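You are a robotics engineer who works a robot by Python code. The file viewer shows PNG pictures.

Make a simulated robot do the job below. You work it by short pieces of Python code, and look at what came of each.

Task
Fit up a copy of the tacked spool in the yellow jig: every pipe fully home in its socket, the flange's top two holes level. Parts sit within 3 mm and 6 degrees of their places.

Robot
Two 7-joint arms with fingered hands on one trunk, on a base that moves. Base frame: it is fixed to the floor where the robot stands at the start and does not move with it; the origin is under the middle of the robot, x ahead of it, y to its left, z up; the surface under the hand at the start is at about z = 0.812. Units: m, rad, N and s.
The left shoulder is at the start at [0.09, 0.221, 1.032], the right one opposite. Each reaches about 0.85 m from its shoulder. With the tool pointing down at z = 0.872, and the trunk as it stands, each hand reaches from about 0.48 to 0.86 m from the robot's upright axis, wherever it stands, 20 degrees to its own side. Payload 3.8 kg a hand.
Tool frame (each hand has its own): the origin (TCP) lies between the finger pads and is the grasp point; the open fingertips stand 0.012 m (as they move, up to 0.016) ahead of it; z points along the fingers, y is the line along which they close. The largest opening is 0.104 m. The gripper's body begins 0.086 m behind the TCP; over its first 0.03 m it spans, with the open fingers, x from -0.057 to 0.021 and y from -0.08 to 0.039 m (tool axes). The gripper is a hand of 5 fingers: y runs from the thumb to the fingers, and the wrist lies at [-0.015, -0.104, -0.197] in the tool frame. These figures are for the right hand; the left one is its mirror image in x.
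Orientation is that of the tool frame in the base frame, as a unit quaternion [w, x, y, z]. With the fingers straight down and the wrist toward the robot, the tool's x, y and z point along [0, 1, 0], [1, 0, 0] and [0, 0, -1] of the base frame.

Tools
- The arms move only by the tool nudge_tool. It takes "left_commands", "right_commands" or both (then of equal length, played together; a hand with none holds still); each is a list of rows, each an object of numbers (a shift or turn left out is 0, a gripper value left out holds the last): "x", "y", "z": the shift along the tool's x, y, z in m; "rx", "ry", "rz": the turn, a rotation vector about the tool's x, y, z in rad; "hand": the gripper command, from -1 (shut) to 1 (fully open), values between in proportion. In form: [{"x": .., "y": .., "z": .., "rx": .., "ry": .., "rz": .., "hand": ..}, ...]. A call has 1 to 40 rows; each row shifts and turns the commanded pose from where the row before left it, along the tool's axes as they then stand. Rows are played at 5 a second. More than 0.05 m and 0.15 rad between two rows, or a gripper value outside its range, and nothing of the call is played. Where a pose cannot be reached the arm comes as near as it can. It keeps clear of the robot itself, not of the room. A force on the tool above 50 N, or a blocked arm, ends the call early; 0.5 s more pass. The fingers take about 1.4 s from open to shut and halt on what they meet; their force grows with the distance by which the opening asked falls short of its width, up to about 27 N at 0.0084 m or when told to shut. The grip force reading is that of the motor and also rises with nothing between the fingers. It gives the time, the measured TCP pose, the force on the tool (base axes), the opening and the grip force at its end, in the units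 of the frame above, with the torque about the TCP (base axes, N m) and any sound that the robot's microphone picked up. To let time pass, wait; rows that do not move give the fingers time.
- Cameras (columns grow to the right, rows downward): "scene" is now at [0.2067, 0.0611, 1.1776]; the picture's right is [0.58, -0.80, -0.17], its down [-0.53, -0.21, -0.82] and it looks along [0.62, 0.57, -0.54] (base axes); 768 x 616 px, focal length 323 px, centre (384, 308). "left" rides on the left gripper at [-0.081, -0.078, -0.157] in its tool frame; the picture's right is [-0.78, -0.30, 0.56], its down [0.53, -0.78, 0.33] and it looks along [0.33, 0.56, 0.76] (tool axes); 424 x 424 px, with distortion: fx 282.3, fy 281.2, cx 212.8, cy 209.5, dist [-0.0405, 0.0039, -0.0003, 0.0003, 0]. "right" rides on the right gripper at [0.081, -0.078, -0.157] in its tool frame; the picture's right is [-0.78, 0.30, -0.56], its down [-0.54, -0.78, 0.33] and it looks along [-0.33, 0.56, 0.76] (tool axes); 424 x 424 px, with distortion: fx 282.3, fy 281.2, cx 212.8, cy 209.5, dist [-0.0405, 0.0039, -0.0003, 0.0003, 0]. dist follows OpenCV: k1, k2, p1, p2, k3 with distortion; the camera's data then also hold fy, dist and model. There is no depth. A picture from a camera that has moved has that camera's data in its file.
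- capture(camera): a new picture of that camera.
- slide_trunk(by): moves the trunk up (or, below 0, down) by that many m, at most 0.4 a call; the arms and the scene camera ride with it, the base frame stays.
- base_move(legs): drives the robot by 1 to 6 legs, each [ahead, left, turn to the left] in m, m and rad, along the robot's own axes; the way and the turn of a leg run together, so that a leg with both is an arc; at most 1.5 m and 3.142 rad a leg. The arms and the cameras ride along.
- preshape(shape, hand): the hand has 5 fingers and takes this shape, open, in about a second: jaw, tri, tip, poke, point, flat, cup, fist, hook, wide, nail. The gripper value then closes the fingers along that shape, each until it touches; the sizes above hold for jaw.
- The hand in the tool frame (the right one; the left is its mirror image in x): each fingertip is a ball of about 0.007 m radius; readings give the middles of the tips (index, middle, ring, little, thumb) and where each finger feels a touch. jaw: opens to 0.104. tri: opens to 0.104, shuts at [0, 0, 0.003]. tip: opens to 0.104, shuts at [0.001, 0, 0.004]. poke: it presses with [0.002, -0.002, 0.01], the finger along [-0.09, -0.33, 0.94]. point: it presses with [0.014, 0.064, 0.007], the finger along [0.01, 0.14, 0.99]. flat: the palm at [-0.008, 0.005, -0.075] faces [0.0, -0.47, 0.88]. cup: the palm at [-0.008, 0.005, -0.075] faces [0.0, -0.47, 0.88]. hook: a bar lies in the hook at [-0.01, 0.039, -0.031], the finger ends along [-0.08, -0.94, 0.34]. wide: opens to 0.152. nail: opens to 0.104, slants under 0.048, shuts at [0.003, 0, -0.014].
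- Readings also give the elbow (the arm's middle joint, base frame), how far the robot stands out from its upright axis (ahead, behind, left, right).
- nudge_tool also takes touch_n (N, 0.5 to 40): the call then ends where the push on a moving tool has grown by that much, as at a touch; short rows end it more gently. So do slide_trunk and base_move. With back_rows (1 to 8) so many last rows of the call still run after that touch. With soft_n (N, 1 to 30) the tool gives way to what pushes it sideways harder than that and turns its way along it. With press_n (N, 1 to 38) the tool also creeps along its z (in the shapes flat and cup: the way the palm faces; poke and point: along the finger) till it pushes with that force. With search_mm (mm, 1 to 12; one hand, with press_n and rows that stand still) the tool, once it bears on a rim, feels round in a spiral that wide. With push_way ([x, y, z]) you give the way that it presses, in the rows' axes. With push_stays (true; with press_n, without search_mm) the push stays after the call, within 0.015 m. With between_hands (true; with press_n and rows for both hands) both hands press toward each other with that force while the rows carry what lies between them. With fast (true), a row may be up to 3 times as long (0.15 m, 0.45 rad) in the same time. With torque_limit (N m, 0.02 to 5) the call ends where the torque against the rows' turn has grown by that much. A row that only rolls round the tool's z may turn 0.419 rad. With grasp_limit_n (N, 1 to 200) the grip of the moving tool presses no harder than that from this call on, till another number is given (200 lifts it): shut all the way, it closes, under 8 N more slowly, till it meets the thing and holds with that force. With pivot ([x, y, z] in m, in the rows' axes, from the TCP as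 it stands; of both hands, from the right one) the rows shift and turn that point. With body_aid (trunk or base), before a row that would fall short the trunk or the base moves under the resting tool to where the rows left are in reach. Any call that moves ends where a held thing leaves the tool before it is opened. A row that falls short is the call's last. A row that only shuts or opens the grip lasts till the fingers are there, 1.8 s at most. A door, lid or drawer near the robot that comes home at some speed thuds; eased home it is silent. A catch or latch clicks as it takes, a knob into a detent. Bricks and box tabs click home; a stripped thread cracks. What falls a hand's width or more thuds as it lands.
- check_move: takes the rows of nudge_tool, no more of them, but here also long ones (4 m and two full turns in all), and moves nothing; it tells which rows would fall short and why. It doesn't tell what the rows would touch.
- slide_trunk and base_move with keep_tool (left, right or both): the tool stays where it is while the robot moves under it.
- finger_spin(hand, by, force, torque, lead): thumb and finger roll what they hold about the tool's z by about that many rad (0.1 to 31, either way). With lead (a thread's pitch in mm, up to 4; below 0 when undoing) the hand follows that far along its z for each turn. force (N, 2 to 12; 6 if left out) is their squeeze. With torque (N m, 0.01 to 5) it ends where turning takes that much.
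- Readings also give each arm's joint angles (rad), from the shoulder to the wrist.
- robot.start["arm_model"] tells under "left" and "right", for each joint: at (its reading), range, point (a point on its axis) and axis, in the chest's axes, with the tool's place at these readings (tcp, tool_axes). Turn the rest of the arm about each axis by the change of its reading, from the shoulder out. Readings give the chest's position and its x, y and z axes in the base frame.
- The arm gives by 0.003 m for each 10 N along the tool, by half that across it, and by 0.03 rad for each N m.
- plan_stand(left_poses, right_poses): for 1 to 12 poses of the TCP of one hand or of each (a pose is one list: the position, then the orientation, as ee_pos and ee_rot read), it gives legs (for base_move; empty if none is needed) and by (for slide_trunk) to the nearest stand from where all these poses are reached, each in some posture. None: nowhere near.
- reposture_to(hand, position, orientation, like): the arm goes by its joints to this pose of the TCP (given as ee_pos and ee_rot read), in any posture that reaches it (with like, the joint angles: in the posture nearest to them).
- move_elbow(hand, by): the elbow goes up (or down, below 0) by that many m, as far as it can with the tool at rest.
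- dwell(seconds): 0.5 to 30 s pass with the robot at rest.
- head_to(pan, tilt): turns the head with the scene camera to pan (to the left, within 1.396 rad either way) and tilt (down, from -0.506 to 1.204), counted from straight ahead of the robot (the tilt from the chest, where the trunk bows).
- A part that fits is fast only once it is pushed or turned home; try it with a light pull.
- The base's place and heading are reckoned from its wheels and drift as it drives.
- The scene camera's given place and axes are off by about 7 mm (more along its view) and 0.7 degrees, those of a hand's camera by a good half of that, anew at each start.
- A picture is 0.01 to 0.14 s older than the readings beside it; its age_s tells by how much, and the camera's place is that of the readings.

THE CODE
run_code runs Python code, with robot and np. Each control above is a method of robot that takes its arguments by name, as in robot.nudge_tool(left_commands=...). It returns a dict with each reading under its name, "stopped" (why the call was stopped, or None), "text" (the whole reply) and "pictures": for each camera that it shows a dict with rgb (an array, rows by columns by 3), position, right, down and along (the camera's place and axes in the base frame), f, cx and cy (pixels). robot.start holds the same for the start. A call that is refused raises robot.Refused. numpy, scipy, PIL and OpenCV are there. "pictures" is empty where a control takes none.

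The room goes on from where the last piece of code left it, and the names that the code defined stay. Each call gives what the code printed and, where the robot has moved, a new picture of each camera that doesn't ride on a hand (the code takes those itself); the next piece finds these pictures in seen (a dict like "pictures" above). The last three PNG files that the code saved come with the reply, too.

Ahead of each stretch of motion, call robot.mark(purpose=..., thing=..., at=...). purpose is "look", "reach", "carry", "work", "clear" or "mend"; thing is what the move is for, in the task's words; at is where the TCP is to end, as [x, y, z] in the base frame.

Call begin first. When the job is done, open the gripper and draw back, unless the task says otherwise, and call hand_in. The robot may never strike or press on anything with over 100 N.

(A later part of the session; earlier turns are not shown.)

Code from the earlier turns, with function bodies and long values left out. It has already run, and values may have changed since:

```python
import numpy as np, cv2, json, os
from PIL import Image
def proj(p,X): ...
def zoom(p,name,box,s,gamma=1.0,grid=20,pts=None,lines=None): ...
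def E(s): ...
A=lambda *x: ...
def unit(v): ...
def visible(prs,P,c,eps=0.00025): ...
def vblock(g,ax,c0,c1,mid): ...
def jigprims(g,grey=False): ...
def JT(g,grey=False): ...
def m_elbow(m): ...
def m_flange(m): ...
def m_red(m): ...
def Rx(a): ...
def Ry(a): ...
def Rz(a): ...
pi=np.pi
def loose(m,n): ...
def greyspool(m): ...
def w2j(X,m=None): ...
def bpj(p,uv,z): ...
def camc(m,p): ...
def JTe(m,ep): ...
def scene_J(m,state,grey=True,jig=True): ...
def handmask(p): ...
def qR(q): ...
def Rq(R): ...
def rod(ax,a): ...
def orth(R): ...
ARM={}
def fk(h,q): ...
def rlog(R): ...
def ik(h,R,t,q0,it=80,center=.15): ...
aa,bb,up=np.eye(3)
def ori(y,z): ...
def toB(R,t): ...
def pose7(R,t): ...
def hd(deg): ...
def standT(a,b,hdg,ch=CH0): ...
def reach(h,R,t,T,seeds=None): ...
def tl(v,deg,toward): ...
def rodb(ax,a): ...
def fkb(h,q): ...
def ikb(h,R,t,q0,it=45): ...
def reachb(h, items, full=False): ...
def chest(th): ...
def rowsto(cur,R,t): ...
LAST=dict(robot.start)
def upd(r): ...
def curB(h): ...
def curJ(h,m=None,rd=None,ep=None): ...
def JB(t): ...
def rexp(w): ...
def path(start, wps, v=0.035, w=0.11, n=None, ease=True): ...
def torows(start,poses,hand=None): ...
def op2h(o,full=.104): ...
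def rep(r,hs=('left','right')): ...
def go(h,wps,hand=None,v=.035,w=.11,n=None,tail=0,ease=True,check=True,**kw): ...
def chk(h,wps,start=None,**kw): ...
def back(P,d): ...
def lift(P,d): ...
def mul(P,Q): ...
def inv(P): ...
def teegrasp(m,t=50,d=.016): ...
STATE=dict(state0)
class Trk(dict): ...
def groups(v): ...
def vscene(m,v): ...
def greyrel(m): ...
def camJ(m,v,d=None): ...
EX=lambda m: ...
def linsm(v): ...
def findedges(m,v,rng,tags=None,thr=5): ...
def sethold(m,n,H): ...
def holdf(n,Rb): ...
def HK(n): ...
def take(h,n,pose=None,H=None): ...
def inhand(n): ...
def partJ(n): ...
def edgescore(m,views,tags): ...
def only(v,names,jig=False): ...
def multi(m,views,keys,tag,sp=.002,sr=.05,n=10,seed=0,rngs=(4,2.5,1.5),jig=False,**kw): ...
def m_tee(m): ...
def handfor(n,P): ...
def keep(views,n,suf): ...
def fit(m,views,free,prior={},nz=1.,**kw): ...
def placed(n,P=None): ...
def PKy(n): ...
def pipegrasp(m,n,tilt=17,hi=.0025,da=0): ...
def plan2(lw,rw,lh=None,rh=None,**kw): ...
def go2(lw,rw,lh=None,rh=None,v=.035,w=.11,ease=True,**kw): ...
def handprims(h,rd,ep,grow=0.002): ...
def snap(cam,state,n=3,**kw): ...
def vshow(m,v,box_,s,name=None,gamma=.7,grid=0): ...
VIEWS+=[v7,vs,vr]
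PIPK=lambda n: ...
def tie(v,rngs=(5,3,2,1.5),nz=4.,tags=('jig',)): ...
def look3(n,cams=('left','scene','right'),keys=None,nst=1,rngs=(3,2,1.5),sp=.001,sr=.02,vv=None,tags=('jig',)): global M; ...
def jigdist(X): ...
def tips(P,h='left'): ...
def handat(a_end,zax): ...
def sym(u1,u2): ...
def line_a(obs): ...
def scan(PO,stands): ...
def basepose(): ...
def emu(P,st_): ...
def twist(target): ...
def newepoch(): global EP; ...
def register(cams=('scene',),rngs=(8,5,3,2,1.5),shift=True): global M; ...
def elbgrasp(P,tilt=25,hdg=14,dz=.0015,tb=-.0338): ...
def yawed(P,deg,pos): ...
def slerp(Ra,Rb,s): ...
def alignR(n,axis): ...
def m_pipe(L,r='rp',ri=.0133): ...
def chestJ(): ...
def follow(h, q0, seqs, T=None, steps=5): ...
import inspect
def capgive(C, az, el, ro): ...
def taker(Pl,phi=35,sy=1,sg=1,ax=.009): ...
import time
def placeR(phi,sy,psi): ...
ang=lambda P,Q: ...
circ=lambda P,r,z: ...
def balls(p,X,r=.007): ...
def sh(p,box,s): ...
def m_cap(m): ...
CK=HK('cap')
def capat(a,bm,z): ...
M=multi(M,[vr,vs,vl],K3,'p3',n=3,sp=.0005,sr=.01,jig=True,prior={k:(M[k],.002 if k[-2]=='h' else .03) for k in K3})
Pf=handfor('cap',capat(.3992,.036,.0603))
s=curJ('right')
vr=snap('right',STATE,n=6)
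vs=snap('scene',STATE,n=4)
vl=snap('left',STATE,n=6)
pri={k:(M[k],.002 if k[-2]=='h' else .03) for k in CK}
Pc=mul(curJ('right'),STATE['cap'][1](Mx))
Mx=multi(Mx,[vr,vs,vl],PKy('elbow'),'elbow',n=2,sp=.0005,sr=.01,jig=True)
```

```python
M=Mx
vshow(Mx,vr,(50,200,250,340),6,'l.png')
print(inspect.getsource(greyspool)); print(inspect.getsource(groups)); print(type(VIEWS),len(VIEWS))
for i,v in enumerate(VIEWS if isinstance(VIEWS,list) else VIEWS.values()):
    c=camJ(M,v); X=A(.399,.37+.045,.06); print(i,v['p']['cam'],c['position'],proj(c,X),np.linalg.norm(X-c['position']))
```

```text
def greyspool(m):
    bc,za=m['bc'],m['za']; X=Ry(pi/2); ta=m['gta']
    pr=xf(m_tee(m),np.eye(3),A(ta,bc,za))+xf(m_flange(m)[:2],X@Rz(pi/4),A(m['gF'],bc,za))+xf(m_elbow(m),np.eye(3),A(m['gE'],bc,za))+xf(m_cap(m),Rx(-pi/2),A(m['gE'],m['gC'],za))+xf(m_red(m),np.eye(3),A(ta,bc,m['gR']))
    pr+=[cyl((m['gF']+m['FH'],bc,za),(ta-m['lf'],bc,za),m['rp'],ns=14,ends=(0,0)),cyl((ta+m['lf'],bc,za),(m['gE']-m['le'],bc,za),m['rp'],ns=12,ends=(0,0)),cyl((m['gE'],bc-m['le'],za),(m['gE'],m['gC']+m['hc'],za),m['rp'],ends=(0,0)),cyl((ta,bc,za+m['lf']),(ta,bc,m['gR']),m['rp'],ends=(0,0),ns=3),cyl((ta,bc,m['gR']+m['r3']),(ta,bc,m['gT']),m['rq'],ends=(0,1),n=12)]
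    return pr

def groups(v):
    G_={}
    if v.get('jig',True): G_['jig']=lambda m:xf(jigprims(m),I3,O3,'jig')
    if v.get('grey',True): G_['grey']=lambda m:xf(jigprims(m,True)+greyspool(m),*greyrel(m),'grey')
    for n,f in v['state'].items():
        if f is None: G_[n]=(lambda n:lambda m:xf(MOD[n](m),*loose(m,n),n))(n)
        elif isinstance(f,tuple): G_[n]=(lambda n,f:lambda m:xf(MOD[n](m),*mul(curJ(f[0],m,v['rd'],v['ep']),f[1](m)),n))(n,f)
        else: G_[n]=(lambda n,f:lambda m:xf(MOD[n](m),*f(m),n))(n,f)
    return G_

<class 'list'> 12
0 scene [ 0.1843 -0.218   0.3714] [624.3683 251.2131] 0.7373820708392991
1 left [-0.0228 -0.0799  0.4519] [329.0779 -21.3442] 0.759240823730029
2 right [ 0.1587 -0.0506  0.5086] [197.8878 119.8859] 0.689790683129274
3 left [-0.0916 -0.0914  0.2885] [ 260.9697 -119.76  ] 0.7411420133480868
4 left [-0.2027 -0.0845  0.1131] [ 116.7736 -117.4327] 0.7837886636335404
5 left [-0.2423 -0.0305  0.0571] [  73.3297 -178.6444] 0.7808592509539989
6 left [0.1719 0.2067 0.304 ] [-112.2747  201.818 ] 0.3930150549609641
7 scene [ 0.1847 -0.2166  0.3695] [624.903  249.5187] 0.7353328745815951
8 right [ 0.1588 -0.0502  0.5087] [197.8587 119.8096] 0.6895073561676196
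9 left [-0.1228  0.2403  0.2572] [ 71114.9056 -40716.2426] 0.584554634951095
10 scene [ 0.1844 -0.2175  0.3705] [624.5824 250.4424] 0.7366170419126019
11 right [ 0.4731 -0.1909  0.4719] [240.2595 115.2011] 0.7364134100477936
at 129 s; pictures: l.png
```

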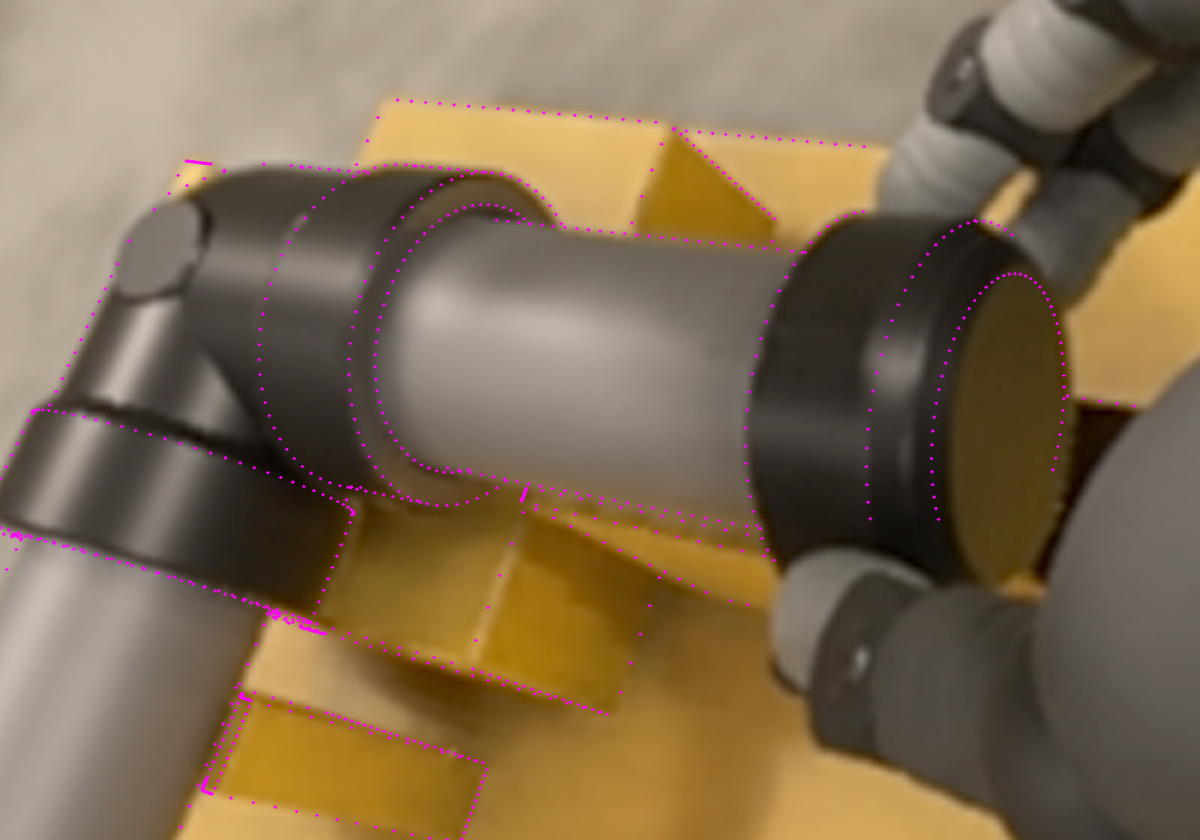

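```python
placed('cap')
zt=-.012; FP=A(M['flange_a'],M['flange_b'],zt); bc=.1496
def flplace(a_back,tilt=15,roll=15):
    y=tl(bb,roll,up); u=np.cross(y,aa)   # u: down side
    R=ori(y,tl(aa,tilt,u)); c=A(a_back+.0073,bc,.06)
    return R,c-R@A(.007,0,.0025)
PO={}
for t in(10,20): PO['p1 pick %d'%t]=('left',pipegrasp(M,'p1',t))
for t in(0,15): PO['p1 place %d'%t]=('left',(ori(tl(bb,t,up),tl(-up,t,bb)),A(.13,bc,.066)))
PO['p1 place hi']=('left',(ori(tl(bb,15,up),tl(-up,15,bb)),A(.11,bc,.12)))
for t in(15,25):
    PO['fl start %d'%t]=('left',lift(flplace(.018,t),.0)); PO['fl end %d'%t]=('left',flplace(.04,t)); PO['fl hi %d'%t]=('left',lift(flplace(.015,t),.08))
for h_ in(88,118,58): PO['fl pick %d'%h_]=('right',(ori(hd(h_),-up),FP+A(0,0,.011)))
for h_ in(60,90,110):
    PO['p4 pick %d'%h_]=('left',(ori(hd(h_),-up),A(M['p4_a'],M['p4_b'],.03)))
    PO['red pick %d'%h_]=('left',(ori(hd(h_),-up),A(M['red_a'],M['red_b'],.02)))
    PO['p5 pick %d'%h_]=('left',(ori(hd(h_),-up),A(M['p5_a'],M['p5_b'],.05)))
for h_ in(40,60,80):
    PO['p4 put %d'%h_]=('left',(ori(hd(h_),-up),A(.2347,bc,.13)))
    PO['p5 put %d'%h_]=('left',(ori(hd(h_),-up),A(.2347,bc,.245)))
stands=[(a,b,h) for b in(-.39,-.44) for a in(-.05,.05,.15) for h in(70,85,100)]
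print(' '*20,' '.join('%7s'%('%.2f'%s[0]) for s in stands)); print(' '*20,' '.join('%7s'%('%.2f'%s[1]) for s in stands)); print(' '*20,' '.join('%7s'%(s[2]) for s in stands))
scan(PO,stands)
```

```text
-0.05   -0.05   -0.05    0.05    0.05    0.05    0.15    0.15    0.15   -0.05   -0.05   -0.05    0.05    0.05    0.05    0.15    0.15    0.15
                       -0.39   -0.39   -0.39   -0.39   -0.39   -0.39   -0.39   -0.39   -0.39   -0.44   -0.44   -0.44   -0.44   -0.44   -0.44   -0.44   -0.44   -0.44
                          70      85     100      70      85     100      70      85     100      70      85     100      70      85     100      70      85     100
p1 pick 10              0.94    0.67   -0.04    1.07    0.64   -0.04    0.83    0.17   -0.07    0.71   -0.03   -0.08    0.58   -0.04   -0.08   -0.01   -0.06   -0.12
p1 pick 20              1.06    0.91   -0.01    1.23    0.93   -0.01    1.05    0.73   -0.05    0.98    0.22   -0.06    0.89   -0.00   -0.07    0.59   -0.03   -0.09
p1 place 0              0.46    0.40    0.02    0.39    0.53    0.38    0.21    0.45    0.63    0.50    0.37   -0.04    0.44    0.58    0.32    0.38    0.55    0.64
p1 place 15             0.41    0.38    0.05    0.29    0.50    0.39    0.05    0.28    0.52    0.48    0.38    0.02    0.41    0.57    0.36    0.21    0.44    0.52
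p1 place hi             0.39    0.47    0.13    0.26    0.49    0.48    0.04    0.27    0.51    0.44    0.46    0.09    0.38    0.56    0.44    0.20    0.44    0.64
fl start 15             0.20    0.40    0.64    0.19    0.36    0.58    0.30    0.42    0.61    0.37    0.59    0.73    0.36    0.54    0.78    0.46    0.60    0.82
fl end 15               0.22    0.43    0.59    0.18    0.36    0.58    0.27    0.39    0.59    0.39    0.61    0.66    0.35    0.54    0.73    0.43    0.58    0.80
fl hi 15                0.09    0.31    0.55    0.09    0.26    0.49    0.21    0.33    0.53    0.27    0.49    0.65    0.27    0.45    0.70    0.38    0.51    0.73
fl start 25             0.13    0.34    0.58    0.11    0.28    0.50    0.21    0.33    0.53    0.30    0.52    0.59    0.28    0.46    0.70    0.37    0.51    0.73
fl end 25               0.15    0.37    0.58    0.10    0.28    0.51    0.18    0.31    0.51    0.32    0.55    0.55    0.27    0.47    0.71    0.34    0.49    0.72
fl hi 25                0.05    0.27    0.52    0.03    0.21    0.44    0.14    0.27    0.47    0.23    0.45    0.60    0.21    0.40    0.64    0.31    0.45    0.67
fl pick 88              0.19    0.47    0.44   -0.10    0.17    0.46   -0.21   -0.13    0.16    0.13    0.49    0.59   -0.14    0.14    0.48   -0.21   -0.16    0.15
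fl pick 118             0.34    0.61    0.36   -0.00    0.34    0.65   -0.21   -0.02    0.35    0.27    0.64    0.52   -0.05    0.31    0.68   -0.15   -0.06    0.34
fl pick 58             -0.01    0.30    0.40   -0.20   -0.02    0.27   -0.31   -0.16   -0.05   -0.05    0.29    0.41   -0.18   -0.05    0.28   -0.31   -0.17   -0.08
p4 pick 60              0.71    0.79    0.73    0.71    0.71    0.71    0.65    0.68    0.67    0.93    0.73    0.74    0.88    0.70    0.72    0.82    0.66   -0.02
red pick 60             0.67    0.67    0.53    0.67    0.71    0.72    0.76    0.75    0.75    0.68    0.72    0.36    0.78    0.73    0.56    0.83    0.76    0.69
p5 pick 60              0.70    0.70    0.71    0.82    0.70    0.71    0.77    0.70    0.69    0.78    0.70    0.62    0.80    0.71    0.73    0.84    0.67    0.33
p4 pick 90              0.55    0.65    0.63    0.74    0.74    0.69    0.71    0.88    0.74    0.75    0.66    0.68    0.86    0.72    0.73    0.84    0.79    0.73
red pick 90             0.45    0.61    0.54    0.58    0.53    0.73    0.61    0.61    0.64    0.51    0.69    0.37    0.63    0.58    0.59    0.76    0.64    0.70
p5 pick 90              0.58    0.54    0.67    0.65    0.62    0.63    0.80    0.68    0.68    0.63    0.58    0.62    0.71    0.64    0.70    0.89    0.68    0.74
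p4 pick 110             0.50    0.50    0.58    0.64    0.67    0.58    0.72    0.72    0.67    0.71    0.54    0.70    0.78    0.68    0.64    0.86    0.79    0.74
red pick 110            0.23    0.55    0.42    0.44    0.34    0.71    0.59    0.45    0.66    0.29    0.65    0.23    0.39    0.41    0.55    0.56    0.51    0.76
p5 pick 110             0.53    0.38    0.69    0.62    0.47    0.72    0.68    0.61    0.58    0.44    0.62    0.64    0.64    0.52    0.76    0.89    0.65    0.67
p4 put 40               0.61    0.25   -0.13    0.59    0.57    0.20    0.48    0.64    0.49    0.59    0.14   -0.17    0.61    0.50    0.06    0.60    0.65    0.40
p5 put 40               0.55    0.14   -0.17    0.52    0.50    0.09    0.49    0.56    0.42    0.50   -0.06   -0.20    0.53    0.42   -0.07    0.51    0.56    0.30
p4 put 60               0.60    0.18   -0.15    0.61    0.55    0.16    0.44    0.70    0.50    0.58    0.09   -0.11    0.66    0.50    0.05    0.61    0.68    0.42
p5 put 60               0.53    0.08   -0.10    0.51    0.49    0.08    0.46    0.58    0.44    0.48   -0.07   -0.25    0.55    0.42   -0.06    0.50    0.55    0.33
p4 put 80               0.48    0.06   -0.15    0.48    0.45    0.06    0.43    0.57    0.42    0.46   -0.03   -0.15    0.53    0.41   -0.03    0.48    0.61    0.35
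p5 put 80               0.41   -0.04   -0.13    0.39    0.39   -0.01    0.34    0.47    0.37    0.37   -0.13   -0.33    0.43    0.33   -0.10    0.39    0.51    0.27
at 129 s; pictures: none, as the robot has not moved
```

```python
S1=(.02,-.40,85); T1=standT(*S1)
print(chestJ(),standT(*basepose()))
def unemu(P,st_):
    b=basepose(); T0=(Rz(np.radians(b[2])),A(b[0],b[1],0)); T1_=(Rz(np.radians(st_[2])),A(st_[0],st_[1],0)); return mul(T1_,mul(inv(T0),P))
sr=curJ('right'); sl=curJ('left')
ql=np.array(LAST['left_joint angles']); qr=np.array(LAST['right_joint angles'])
print('left after drive',unemu(sl,S1))
for hdg in(85,100,115):
  for tilt in (0,20,35):
    RPK=emu((ori(hd(hdg),tl(-up,tilt,hd(hdg+60))),A(.30,.0,.22)),S1)
    m,q,tr,e=follow('right',qr,[[sr,back(sr,.05),(back(sr,.09)[0],back(sr,.09)[1]+.02*up),RPK]],steps=8); print(hdg,tilt,RPK[1],m,q,tr)
```

```text
(array([[ 0.7856, -0.5704,  0.2396],
       [ 0.5459,  0.8213,  0.1654],
       [-0.2912,  0.0008,  0.9567]]), array([ 0.0449, -0.3166,  0.2246])) (array([[ 0.787 , -0.5718,  0.2317],
       [ 0.5485,  0.8204,  0.1616],
       [-0.2825, -0.0001,  0.9593]]), array([ 0.0505, -0.312 ,  0.2312]))
left after drive (array([[-1.    , -0.0021, -0.0025],
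       [-0.0021,  1.    ,  0.0037],
       [ 0.0025,  0.0037, -1.    ]]), array([-0.1071,  0.2337,  0.2169]))
85 0 [ 0.4918 -0.3032  0.22  ] [0.1205] [[ 2.1993  1.3554 -1.1639  2.2902 -1.5536  1.6898 -2.2213]] [2.1186]
85 20 [ 0.4918 -0.3032  0.22  ] [0.0215] [[ 2.0015  1.6739 -1.016   2.413  -1.4809  1.281  -2.1881]] [2.0855]
85 35 [ 0.4918 -0.3032  0.22  ] [-0.0315] [[ 1.9612  1.9107 -1.0817  2.4982 -1.4285  0.9382 -2.1475]] [2.0449]
100 0 [ 0.4918 -0.3032  0.22  ] [0.1165] [[ 2.1049  1.4115 -1.0836  2.2531 -1.4479  1.5718 -2.5205]] [2.4179]
100 20 [ 0.4918 -0.3032  0.22  ] [0.0427] [[ 1.9705  1.6943 -1.044   2.31   -1.2713  1.1834 -2.5598]] [2.4572]
100 35 [ 0.4918 -0.3032  0.22  ] [-0.0073] [[ 1.9865  1.8724 -1.1752  2.3538 -1.1275  0.9159 -2.5969]] [2.4943]
115 0 [ 0.4918 -0.3032  0.22  ] [0.114] [[ 2.0281  1.4365 -1.0328  2.192  -1.3173  1.4961 -2.8264]] [2.7238]
115 20 [ 0.4918 -0.3032  0.22  ] [0.0616] [[ 1.9566  1.6525 -1.0834  2.1849 -1.068   1.191  -2.9117]] [2.8091]
115 35 [ 0.4918 -0.3032  0.22  ] [0.0256] [[ 2.0329  1.7756 -1.2728  2.1915 -0.8819  1.0109 -2.9672]] [2.8646]
at 129 s; pictures: none, as the robot has not moved
```

```python
for hdg in(70,85):
  for pos in(A(.36,.04,.2),A(.38,.08,.2),A(.36,.04,.26)):
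    RPK=emu((ori(hd(hdg),-up),pos),S1)
    m,q,tr,e=follow('right',qr,[[sr,back(sr,.045),(slerp(sr[0],RPK[0],.2),sr[1]+A(.02,-.09,.07)),RPK]],steps=8); print(hdg,RPK[1],m,q,tr)
print(ARM['right']['lo'],ARM['right']['hi'])
WT=np.array([[0.006,0.061,0.002],[-0.011,0.061,0.003],[-0.028,0.06,0.],[-0.043,0.04,-0.015],[0,-0.061,0.001]])
def wtips(h,P,op=0):
    T=WT.copy(); T[:4,1]+=op; T[4,1]-=op; T[:,2]-=op*.55
    if h=='left': T[:,0]*=-1
    T2=T+A(0,0,-.02); return np.r_[T,T2]@P[0].T+P[1]
FL0=(Rz(M['flange_y']),FP)
def flfinal(a_back,k): return (Ry(pi/2)@Rz(pi/4+k*pi/2),A(a_back,bc,.06))
def flpick(h_): R=ori(hd(h_),-up); return R,FP+A(0,0,.0085)-R@A(-.007,0,.0025)
for h_ in(73,88,103,118,133):
    HR=mul(inv(flpick(h_)),FL0)
    for k in range(4):
        PL=flplace(.04); PR=mul(flfinal(.04,k),inv(HR))
        d=min(np.linalg.norm(wtips('left',PL,o1)[:,None]-wtips('right',PR,o2)[None],axis=2).min() for o1,o2 in((0,0),(.02,0),(0,.02)))
        print(h_,k,'yR',PR[0][:,1],'gap %.3f'%d)
```

```text
70 [ 0.561  -0.3236  0.2   ] [0.1932] [[ 2.1757  1.3762 -1.2771  2.1851 -1.7419  1.7007 -2.1416]] [2.0054]
70 [ 0.6045 -0.3133  0.2   ] [0.2169] [[ 2.1722  1.3134 -1.3314  2.035  -1.7946  1.6432 -2.222 ]] [2.0858]
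70 [ 0.561  -0.3236  0.26  ] [0.1924] [[ 2.3265  1.2702 -1.2811  2.0433 -1.6726  1.8147 -2.188 ]] [2.0518]
85 [ 0.561  -0.3236  0.2   ] [0.1838] [[ 2.0795  1.4368 -1.1804  2.1589 -1.6386  1.5696 -2.4326]] [2.2964]
85 [ 0.6045 -0.3133  0.2   ] [0.2072] [[ 2.0869  1.3623 -1.2411  2.0052 -1.6848  1.5279 -2.5127]] [2.3765]
85 [ 0.561  -0.3236  0.26  ] [0.1998] [[ 2.2246  1.3202 -1.1715  2.0184 -1.5821  1.7095 -2.4604]] [2.3242]
[-1.1519 -0.4014 -2.5656  0.0349 -2.8623 -2.0071 -3.002 ] [2.9671 2.5656 2.5656 2.5133 2.8623 2.0071 3.002 ]
73 0 yR [ 0.      0.8644 -0.5029] gap 0.019
73 1 yR [-0.      0.5029  0.8644] gap 0.015
73 2 yR [-0.     -0.8644  0.5029] gap 0.028
73 3 yR [ 0.     -0.5029 -0.8644] gap 0.022
88 0 yR [ 0.      0.9651 -0.262 ] gap 0.010
88 1 yR [-0.      0.262   0.9651] gap 0.019
88 2 yR [-0.     -0.9651  0.262 ] gap 0.012
88 3 yR [ 0.     -0.262  -0.9651] gap 0.031
103 0 yR [ 0.      1.     -0.0033] gap 0.003
103 1 yR [-0.      0.0033  1.    ] gap 0.028
103 2 yR [-0.     -1.      0.0033] gap 0.004
103 3 yR [ 0.     -0.0033 -1.    ] gap 0.044
118 0 yR [-0.      0.9668  0.2556] gap 0.001
118 1 yR [-0.     -0.2556  0.9668] gap 0.040
118 2 yR [ 0.     -0.9668 -0.2556] gap 0.003
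118 3 yR [ 0.      0.2556 -0.9668] gap 0.050
133 0 yR [-0.      0.8677  0.4971] gap 0.003
133 1 yR [-0.     -0.4971  0.8677] gap 0.052
133 2 yR [ 0.     -0.8677 -0.4971] gap 0.004
133 3 yR [ 0.      0.4971 -0.8677] gap 0.040
at 129 s; pictures: none, as the robot has not moved
```

```python
t0=time.time(); rs=np.random.RandomState(2)
RPK1=(ori(hd(80),-up),A(.37,.06,.21)); RPK=emu(RPK1,S1)
m,qr1,tr,e=follow('right',qr,[[sr,back(sr,.045),(slerp(sr[0],RPK[0],.2),sr[1]+A(.02,-.09,.07)),RPK]],steps=8)
P1G=pipegrasp(M,'p1',15); P1P=(ori(tl(bb,10,up),tl(-up,10,bb)),A(.13,bc,.066))
m1,ql1,tr1,e1=follow('left',ql,[[unemu(sl,S1),lift(P1G,.06),P1G,lift(P1G,.1),lift(P1P,.06),P1P,lift(P1P,.06)]],T=T1,steps=8); print(m1,ql1,tr1)
C3=[]
for i in range(5000):
    h_,k=[(118,1),(118,3),(103,3),(133,1),(125,1),(110,3)][rs.randint(6)]
    HR=mul(inv(flpick(h_)),FL0); HL=mul(inv(flplace(.04)),flfinal(.04,k))
    ax=tl(hd(rs.uniform(-50,40)),rs.uniform(-30,60),up); w=np.cross(aa,ax); R0=rexp(unit(w)*np.arccos(ax@aa))
    ro=rs.uniform(-110,110); Pf_=(rexp(ax*np.radians(ro))@R0@flfinal(0,k)[0],A(rs.uniform(-.15,.1),rs.uniform(-.02,.2),rs.uniform(.14,.30)))
    C3.append((h_,k,ax,ro,Pf_,mul(Pf_,inv(HL)),mul(Pf_,inv(HR))))
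mL,qL,tL,eL=follow('left',ql1[0],[[lift(P1P,.06),back(c[5],.07),c[5],lift(flplace(.015),.07),flplace(.02)] for c in C3],T=T1,steps=5)
mR,qR_,tR,eR=follow('right',qr1[0],[[RPK1,lift(flpick(c[0]),.1),flpick(c[0]),lift(flpick(c[0]),.08),c[6],back(c[6],.08)] for c in C3],T=T1,steps=5)
print(time.time()-t0,(mL>.15).sum(),(mR>.1).sum())
ok=np.where((mL>.15)&(mR>.15))[0]; o=ok[np.argsort((tL+tR)[ok])]; print(len(ok))
for i in o[:20]:
    c=C3[i]; print(i,c[0],c[1],'ax',np.round(c[2],2),'ro %.0f'%c[3],np.round(c[4][1],3),'mL %.2f mR %.2f tL %.2f tR %.2f'%(mL[i],mR[i],tL[i],tR[i]),'rot L %.0f R %.0f'%(ang(c[5],flplace(.02)),ang(flpick(c[0]),c[6])),'yL',np.round(c[5][0][:,1],2),'yR',np.round(c[6][0][:,1],2))
```

```text
[0.3178] [[ 2.16    0.2546 -1.6241  1.7782  1.0428 -1.5663  1.6154]] [3.0832]
29.255386352539062 1836 1861
606
2474 118 3 ax [ 0.99  0.1  -0.11] ro 17 [0.026 0.181 0.276] mL 0.26 mR 0.30 tL 2.59 tR 2.94 rot L 19 R 119 yL [-0.02  0.84  0.53] yR [-0.14  0.52 -0.84]
4082 103 3 ax [ 0.94  0.   -0.35] ro 5 [0.076 0.134 0.281] mL 0.26 mR 0.30 tL 2.30 tR 3.24 rot L 21 R 136 yL [0.12 0.94 0.33] yR [-0.35  0.09 -0.93]
621 118 3 ax [ 0.97  0.18 -0.15] ro -18 [0.085 0.126 0.224] mL 0.16 mR 0.30 tL 2.32 tR 3.24 rot L 22 R 136 yL [-0.19  0.98 -0.03] yR [-0.14 -0.06 -0.99]
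3852 103 3 ax [ 0.93 -0.04 -0.36] ro 2 [0.045 0.146 0.235] mL 0.29 mR 0.30 tL 2.39 tR 3.19 rot L 21 R 140 yL [0.14 0.96 0.26] yR [-0.35  0.03 -0.93]
4501 103 3 ax [ 0.89  0.01 -0.45] ro 12 [0.078 0.152 0.188] mL 0.30 mR 0.30 tL 2.27 tR 3.32 rot L 29 R 137 yL [0.2  0.89 0.41] yR [-0.44  0.21 -0.87]
3210 110 3 ax [ 0.93 -0.22 -0.29] ro -12 [0.057 0.182 0.172] mL 0.31 mR 0.30 tL 2.42 tR 3.18 rot L 25 R 151 yL [0.23 0.97 0.01] yR [-0.31 -0.06 -0.95]
2450 110 3 ax [ 0.98 -0.02  0.19] ro -21 [0.087 0.188 0.153] mL 0.31 mR 0.30 tL 2.57 tR 3.08 rot L 24 R 138 yL [ 0.04  0.99 -0.1 ] yR [ 0.18 -0.25 -0.95]
117 110 3 ax [ 0.98  0.16 -0.15] ro -27 [0.026 0.198 0.229] mL 0.30 mR 0.20 tL 2.21 tR 3.48 rot L 29 R 142 yL [-0.19  0.96 -0.19] yR [-0.09 -0.35 -0.93]
750 118 3 ax [ 0.94  0.15 -0.3 ] ro -25 [-0.002  0.128  0.145] mL 0.16 mR 0.30 tL 2.46 tR 3.23 rot L 32 R 144 yL [-0.2   0.97 -0.14] yR [-0.27 -0.2  -0.94]
528 103 3 ax [ 0.84 -0.34 -0.41] ro -16 [0.075 0.196 0.205] mL 0.31 mR 0.30 tL 2.32 tR 3.37 rot L 36 R 162 yL [ 0.34  0.94 -0.09] yR [-0.49 -0.19 -0.85]
1885 110 3 ax [ 0.94  0.19 -0.27] ro -31 [0.041 0.172 0.157] mL 0.28 mR 0.23 tL 2.24 tR 3.50 rot L 36 R 145 yL [-0.26  0.94 -0.24] yR [-0.17 -0.43 -0.89]
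672 118 3 ax [ 1.   -0.08 -0.03] ro -23 [0.073 0.101 0.266] mL 0.24 mR 0.30 tL 2.37 tR 3.39 rot L 24 R 147 yL [ 0.07  0.99 -0.15] yR [-0.04 -0.15 -0.99]
438 103 3 ax [ 1.   -0.    0.09] ro 18 [0.009 0.196 0.162] mL 0.26 mR 0.30 tL 2.93 tR 2.83 rot L 19 R 114 yL [-0.05  0.84  0.54] yR [ 0.09  0.31 -0.95]
3586 103 3 ax [ 0.89  0.04 -0.45] ro -13 [0.017 0.153 0.238] mL 0.27 mR 0.30 tL 2.38 tR 3.40 rot L 30 R 146 yL [-0.02  1.    0.04] yR [-0.43 -0.23 -0.87]
1157 125 1 ax [0.85 0.01 0.52] ro -96 [0.037 0.162 0.284] mL 0.31 mR 0.30 tL 3.03 tR 2.75 rot L 100 R 61 yL [ 0.51  0.16 -0.84] yR [-0.15  0.96  0.23]
1443 103 3 ax [ 0.94 -0.27 -0.22] ro -10 [0.094 0.074 0.293] mL 0.25 mR 0.30 tL 2.34 tR 3.45 rot L 22 R 150 yL [0.29 0.96 0.06] yR [-0.26 -0.14 -0.96]
4292 110 3 ax [ 0.94  0.02 -0.34] ro 25 [0.05  0.198 0.166] mL 0.31 mR 0.30 tL 2.69 tR 3.11 rot L 32 R 126 yL [0.2  0.77 0.61] yR [-0.3   0.52 -0.8 ]
398 103 3 ax [ 0.98 -0.18 -0.1 ] ro -4 [0.087 0.137 0.206] mL 0.31 mR 0.30 tL 2.68 tR 3.17 rot L 13 R 140 yL [0.2  0.96 0.18] yR [-0.12 -0.06 -0.99]
3288 118 3 ax [ 0.94 -0.01 -0.35] ro 2 [-0.006  0.148  0.252] mL 0.27 mR 0.30 tL 2.68 tR 3.18 rot L 20 R 138 yL [0.11 0.96 0.26] yR [-0.33  0.28 -0.9 ]
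4646 103 3 ax [ 0.95 -0.02 -0.31] ro -33 [0.06  0.113 0.228] mL 0.24 mR 0.30 tL 2.31 tR 3.60 rot L 38 R 156 yL [-0.08  0.95 -0.3 ] yR [-0.27 -0.55 -0.79]
at 129 s; pictures: none, as the robot has not moved
```

```python
sr=curJ('right')
robot.mark(purpose='clear',thing='cap',at=JB(RPK[1]))
ps=path(sr,[back(sr,.04),(slerp(sr[0],RPK[0],.2),sr[1]+A(.02,-.09,.07)),RPK],v=.035,w=.11)
rows=[dict(hand=op2h(.062))]+torows(sr,ps,op2h(.062))
c=robot.check_move(right_commands=rows); print(len(rows),c['text'].split('\n')[0])
if 'short' not in c['text']:
    r=upd(robot.nudge_tool(right_commands=rows)); rep(r,('right',))
    vs=snap('scene',STATE,n=6); tie(vs,nz=1.5); vshow(M,vs,(350,260,650,420),5,'l.png')
    print(LAST['stands out'])
```

```text
16 every row is in reach
right t=134.9 J [ 0.5849 -0.3158  0.2064] y [0.865 0.502 0.007] z [ 0.003  0.008 -1.   ] F [-0.   0.5 -0.2] M [-0.   -0.01 -0.04] open 0.0633 grip 0.0 q [ 2.48  1.38 -1.63  2.08 -1.66  1.52 -2.37]
   right joints allow a turn about the tool's z of : [2.094, -0.524]
[0.695, 0.371, 0.478, 0.57]
at 135 s; pictures: scene, l.png
```

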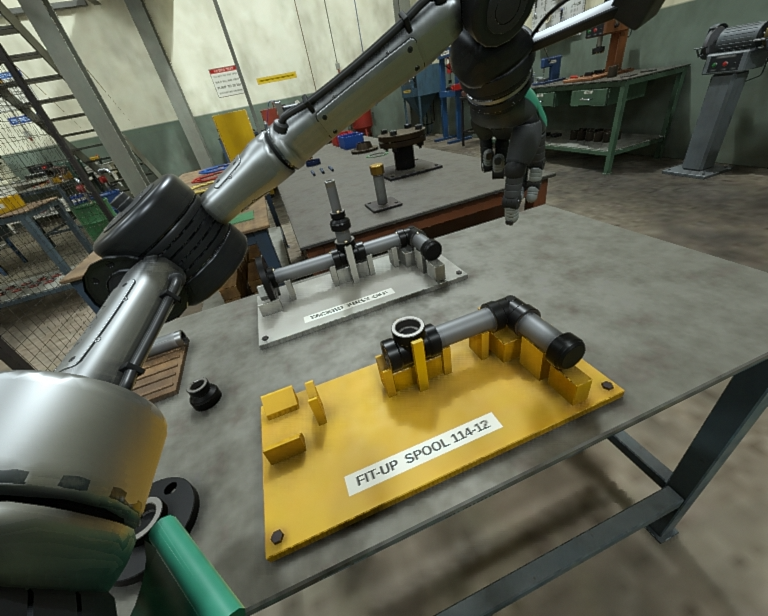

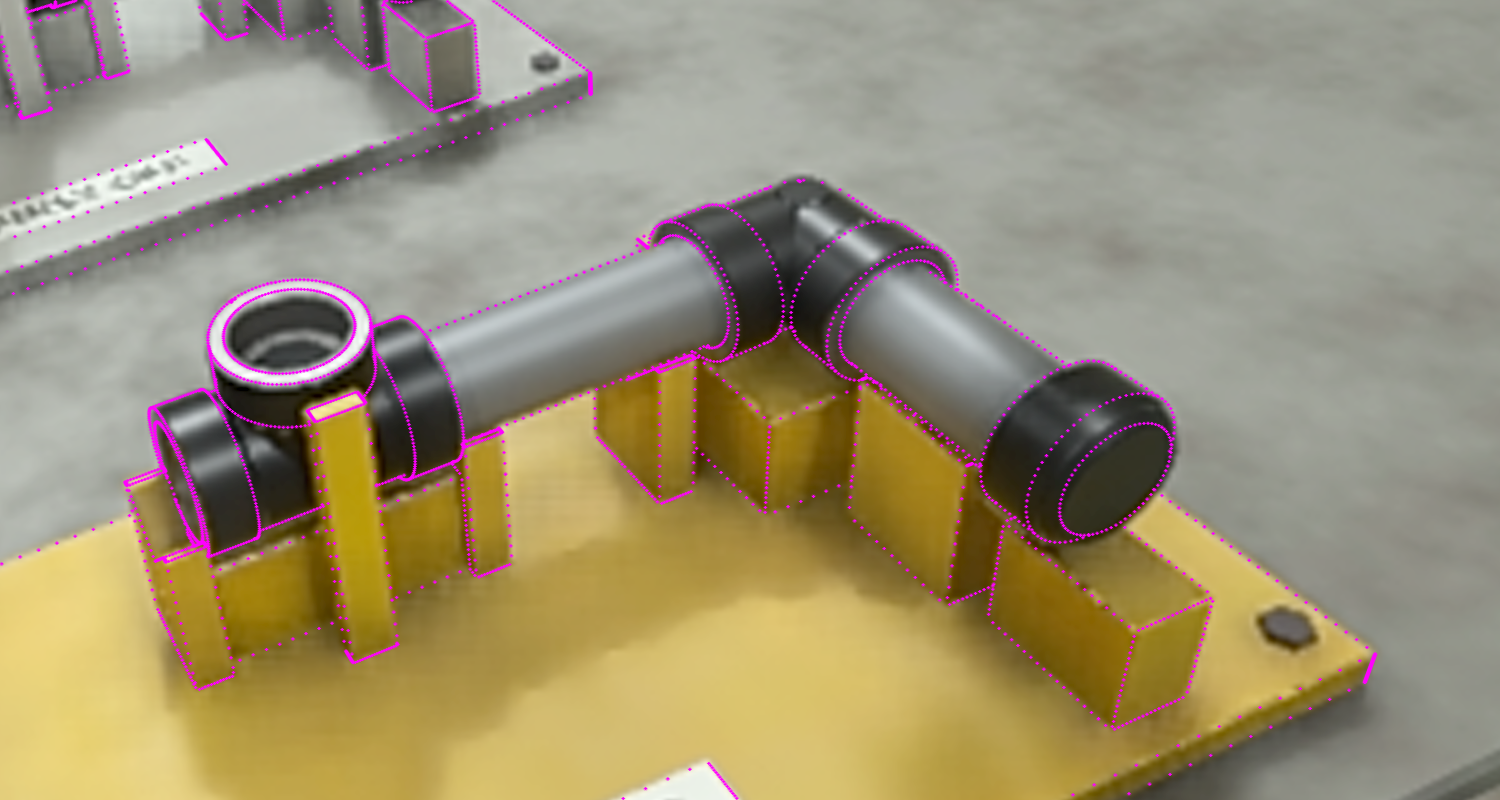

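```python
VIEWS.append(vs)
def twist2(b,target):
    th=np.radians(target[2]-b[2]); d=Rz(-np.radians(b[2]))@A(target[0]-b[0],target[1]-b[1],0)
    v=Rz(-th/2)@d*(1 if abs(th)<1e-6 else (th/2)/np.sin(th/2)); return [float(v[0]),float(v[1]),float(th)]
mid=(.008,-.39,47); legs=[twist2(basepose(),mid),twist2(mid,S1)]; print(legs)
robot.mark(purpose='reach',thing='long pipe',at=JB(P1G[1]))
r=upd(robot.base_move(legs=legs)); rep(r); print(basepose())
newepoch()
robot.mark(purpose='look',thing='yellow jig and loose parts',at=JB(curJ('left')[1]))
r=upd(robot.head_to(pan=.05,tilt=.42)); rep(r)
vs=snap('scene',STATE,n=4); vshow(M,vs,(0,0,768,616),2,'l.png')
```

```text
[[-0.02750285000045594, -0.035785229853512436, 0.21258440862764885], [-0.004333604798375873, -0.015308952884582016, 0.6632251157578453]]
left t=137.9 J [-0.1115  0.2391  0.2159] y [0.    1.    0.002] z [-0.004  0.002 -1.   ] F [-0.6  0.3 -0.7] M [-0.01 -0.02  0.05] open 0.0605 grip 0.1 q [ 2.11  0.77 -1.33  1.61  1.25 -1.58  0.87]
right t=137.9 J [0.3651 0.0675 0.2045] y [0.17  0.985 0.006] z [-0.001  0.006 -1.   ] F [-0.1 -0.6 -0.4] M [ 0.03 -0.02  0.  ] open 0.0633 grip 0.1 q [ 2.48  1.38 -1.64  2.08 -1.66  1.52 -2.37]
(np.float64(0.01514963629301992), np.float64(-0.40317521683437946), np.float64(84.60984299221977))
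left t=139.3 J [-0.111   0.2391  0.2161] y [0.    1.    0.002] z [-0.004  0.002 -1.   ] F [-0.1 -0.9  0.1] M [-0.02 -0.   -0.05] open 0.0605 grip 0.1 q [ 2.11  0.77 -1.33  1.61  1.25 -1.58  0.87]
right t=139.3 J [0.3655 0.0669 0.2047] y [0.173 0.985 0.006] z [-0.001  0.006 -1.   ] F [ 1.1  0.3 -0.6] M [ 0.04 -0.03 -0.03] open 0.0633 grip 0.1 q [ 2.48  1.38 -1.63  2.08 -1.66  1.52 -2.37]
at 139 s; pictures: scene, l.png
```

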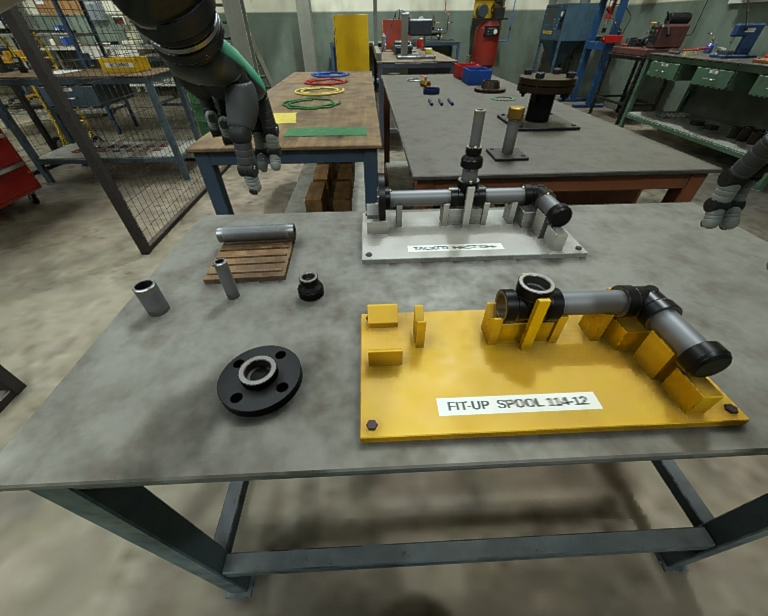

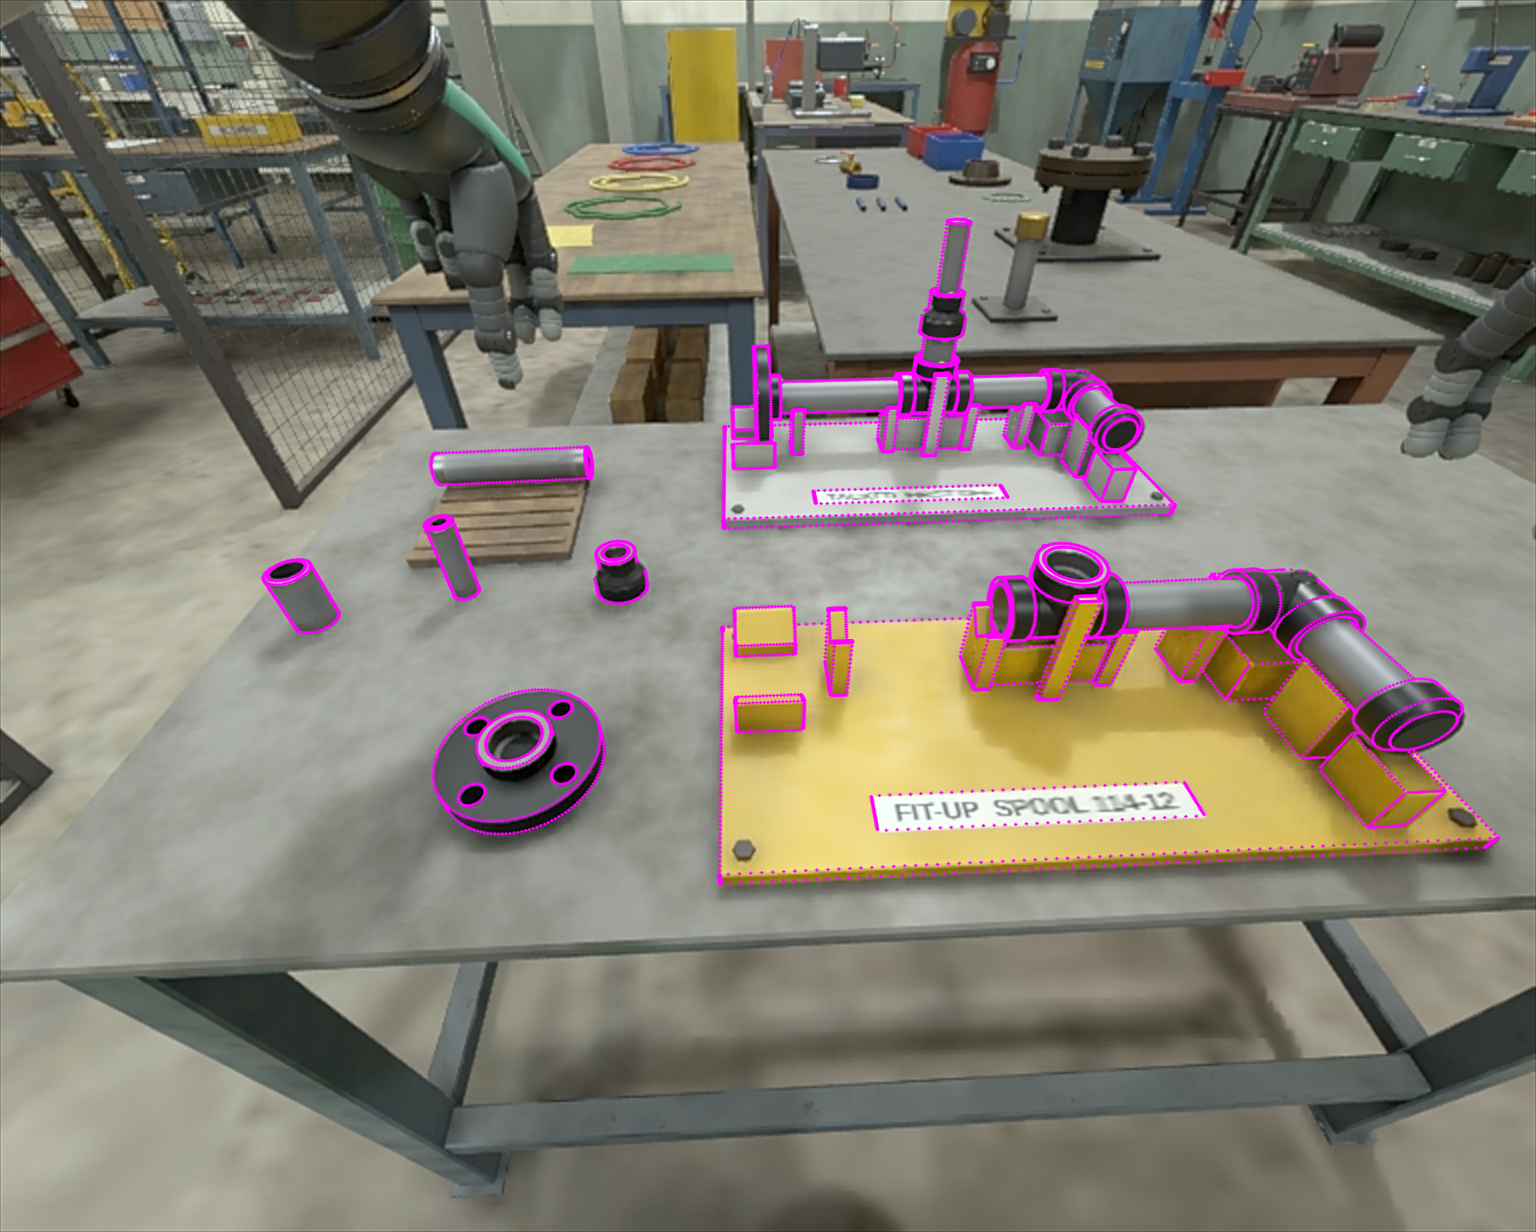

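```python
vv=register(('scene','left','right'),rngs=(5,3,2,1.5))
for v in vv: print(v['p']['cam'],v['nz'])
vs,vl,vr=vv; VIEWS+=vv
Image.fromarray(np.hstack([vshow(M,vl,(0,0,424,424),2),vshow(M,vr,(0,0,424,424),2)])).save('l.png')
rep(LAST)
Mx=multi(M,[vs,vl],['p1_a','p1_b','p1_y','L1'],'p1',n=3,sp=.001,sr=.01,jig=True)
```

```text
n [1127, 276, 658] median px 0.21 nuisance [1.1, 1.2, 1.2]
x0_2=0.3487(0.3) y0_2=0.3087(0.3) th_2=0.3228(0.6)
base at (np.float64(0.01571488081642229), np.float64(-0.4021503570552564), np.float64(84.68082002459923))
scene [-0.0002 -0.0001 -0.0003 -0.0002 -0.0002  0.0003]
left [-0.0001 -0.0001 -0.0001  0.0002 -0.0005 -0.0013]
right [ 0.0001  0.0001  0.0003 -0.001   0.     -0.0002]
left t=139.3 J [-0.1112  0.24    0.2161] y [-0.001  1.     0.002] z [-0.004  0.002 -1.   ] F [-0.1 -0.9  0.1] M [-0.02 -0.   -0.05] open 0.0605 grip 0.1 q [ 2.11  0.77 -1.33  1.61  1.25 -1.58  0.87]
right t=139.3 J [0.3655 0.0684 0.2047] y [0.172 0.985 0.006] z [-0.001  0.006 -1.   ] F [ 1.1  0.3 -0.6] M [ 0.04 -0.03 -0.03] open 0.0633 grip 0.1 q [ 2.48  1.38 -1.63  2.08 -1.66  1.52 -2.37]
   left joints allow a turn about the tool's z of : [1.92, -1.745]
   left_mean force : [-0.06, 0.2, -1.62]
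   left_touch : [[-0.0075, 0.022, 0.0039], [0.0089, 0.0202, 0.0039], None, None, [0.0002, -0.0217, 0.0028]]
   right_mean force : [0.22, -0.15, -0.08]
   stopped in row 7 (left hand) : the force on the tool changed by as much as was asked; the commanded pose now lies on the row's line, as far along as the tool got
   right joints allow a turn about the tool's z of : [2.094, -0.524]
   stopped in row 14 (left hand) : the force on the tool changed by as much as was asked; the commanded pose now lies on the row's line, as far along as the tool got
   stopped in row 8 (left hand) : the force on the tool changed by as much as was asked; the commanded pose now lies on the row's line, as far along as the tool got
   stopped in row 13 (left hand) : the force on the tool changed by as much as was asked; the commanded pose now lies on the row's line, as far along as the tool got
   right_touch : [[0.0068, 0.0206, 0.0049], [-0.0072, 0.0211, 0.0058], None, None, [0.0004, -0.0216, 0.0032]]
   stopped in row 13 (right hand) : the force on the tool changed by as much as was asked; the commanded pose now lies on the row's line, as far along as the tool got
   stopped in row 6 (right hand) : the force on the tool changed by as much as was asked; the commanded pose now lies on the row's line, as far along as the tool got
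35.3 [-0.2254  0.4594 -0.0034  0.1606]
35.3 [-0.2254  0.4594 -0.0037  0.1606]
31.8 [-0.2259  0.4623  0.0443  0.1605]
at 139 s; pictures: l.png
```

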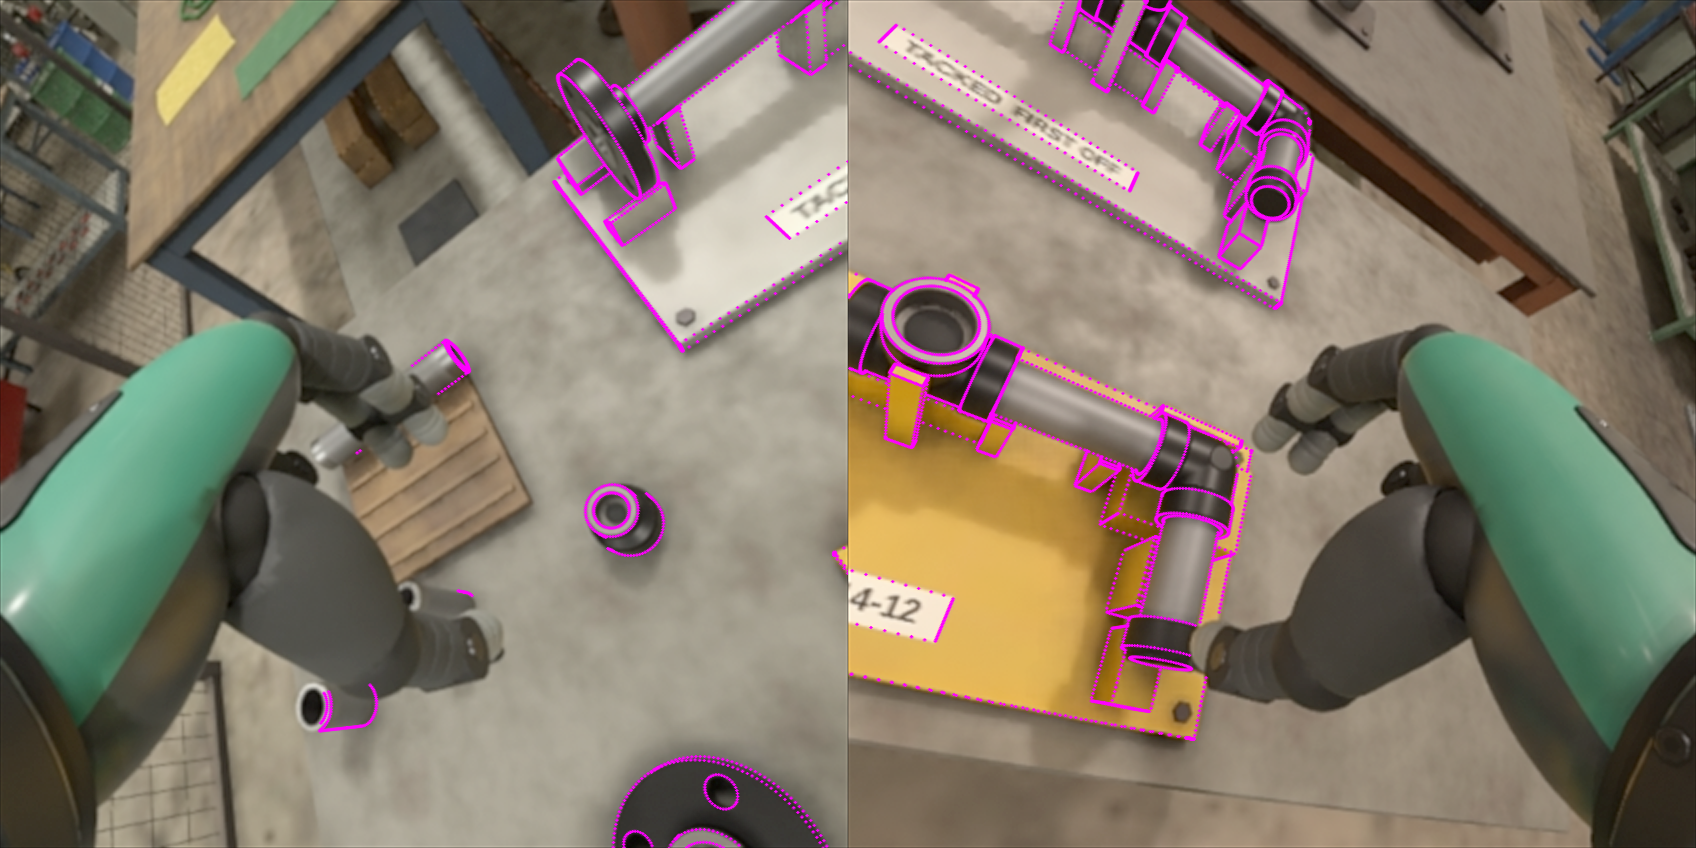

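```python
for k in list(LAST):
    if k.startswith('stopped in') or k.endswith(('_touch','mean force')): LAST.pop(k)
P1G=pipegrasp(M,'p1',10)
robot.mark(purpose='reach',thing='long pipe',at=JB(P1G[1]))
r=go('left',[(P1G[0],P1G[1]+A(.01,-.03,.085)),back(P1G,.04)],hand=op2h(.052))
vl=snap('left',STATE); vs=snap('scene',STATE)
tie(vs,tags=('jig','grey'),nz=1.5); vl['nz']=np.zeros(6)
Mx=multi(M,[vs,vl],['p1_a','p1_b','p1_y','zr'],'p1',n=4,sp=.001,sr=.01,jig=True)
Image.fromarray(np.hstack([vshow(Mx,vl,(0,0,424,424),2),vshow(Mx,vs,(190,160,331,301),848/141)[:848]])).save('l.png')
```

```text
left t=142.5 J [-0.2265  0.4532  0.0618] y [-0.022  0.984  0.175] z [-0.005  0.175 -0.985] F [-0.2 -0.5  0.5] M [ 0.   -0.05  0.  ] open 0.0506 grip 0.0 q [ 1.81  0.48 -1.32  0.64  1.12 -0.88  0.33]
   left joints allow a turn about the tool's z of : [0.349, -0.698]
32.0 [-0.2242  0.4584  0.0339  0.0181]
32.0 [-0.2242  0.4584  0.0338  0.0181]
32.0 [-0.2242  0.4584  0.034   0.0181]
31.9 [-0.2242  0.4584  0.0339  0.0181]
at 143 s; pictures: scene, l.png
```

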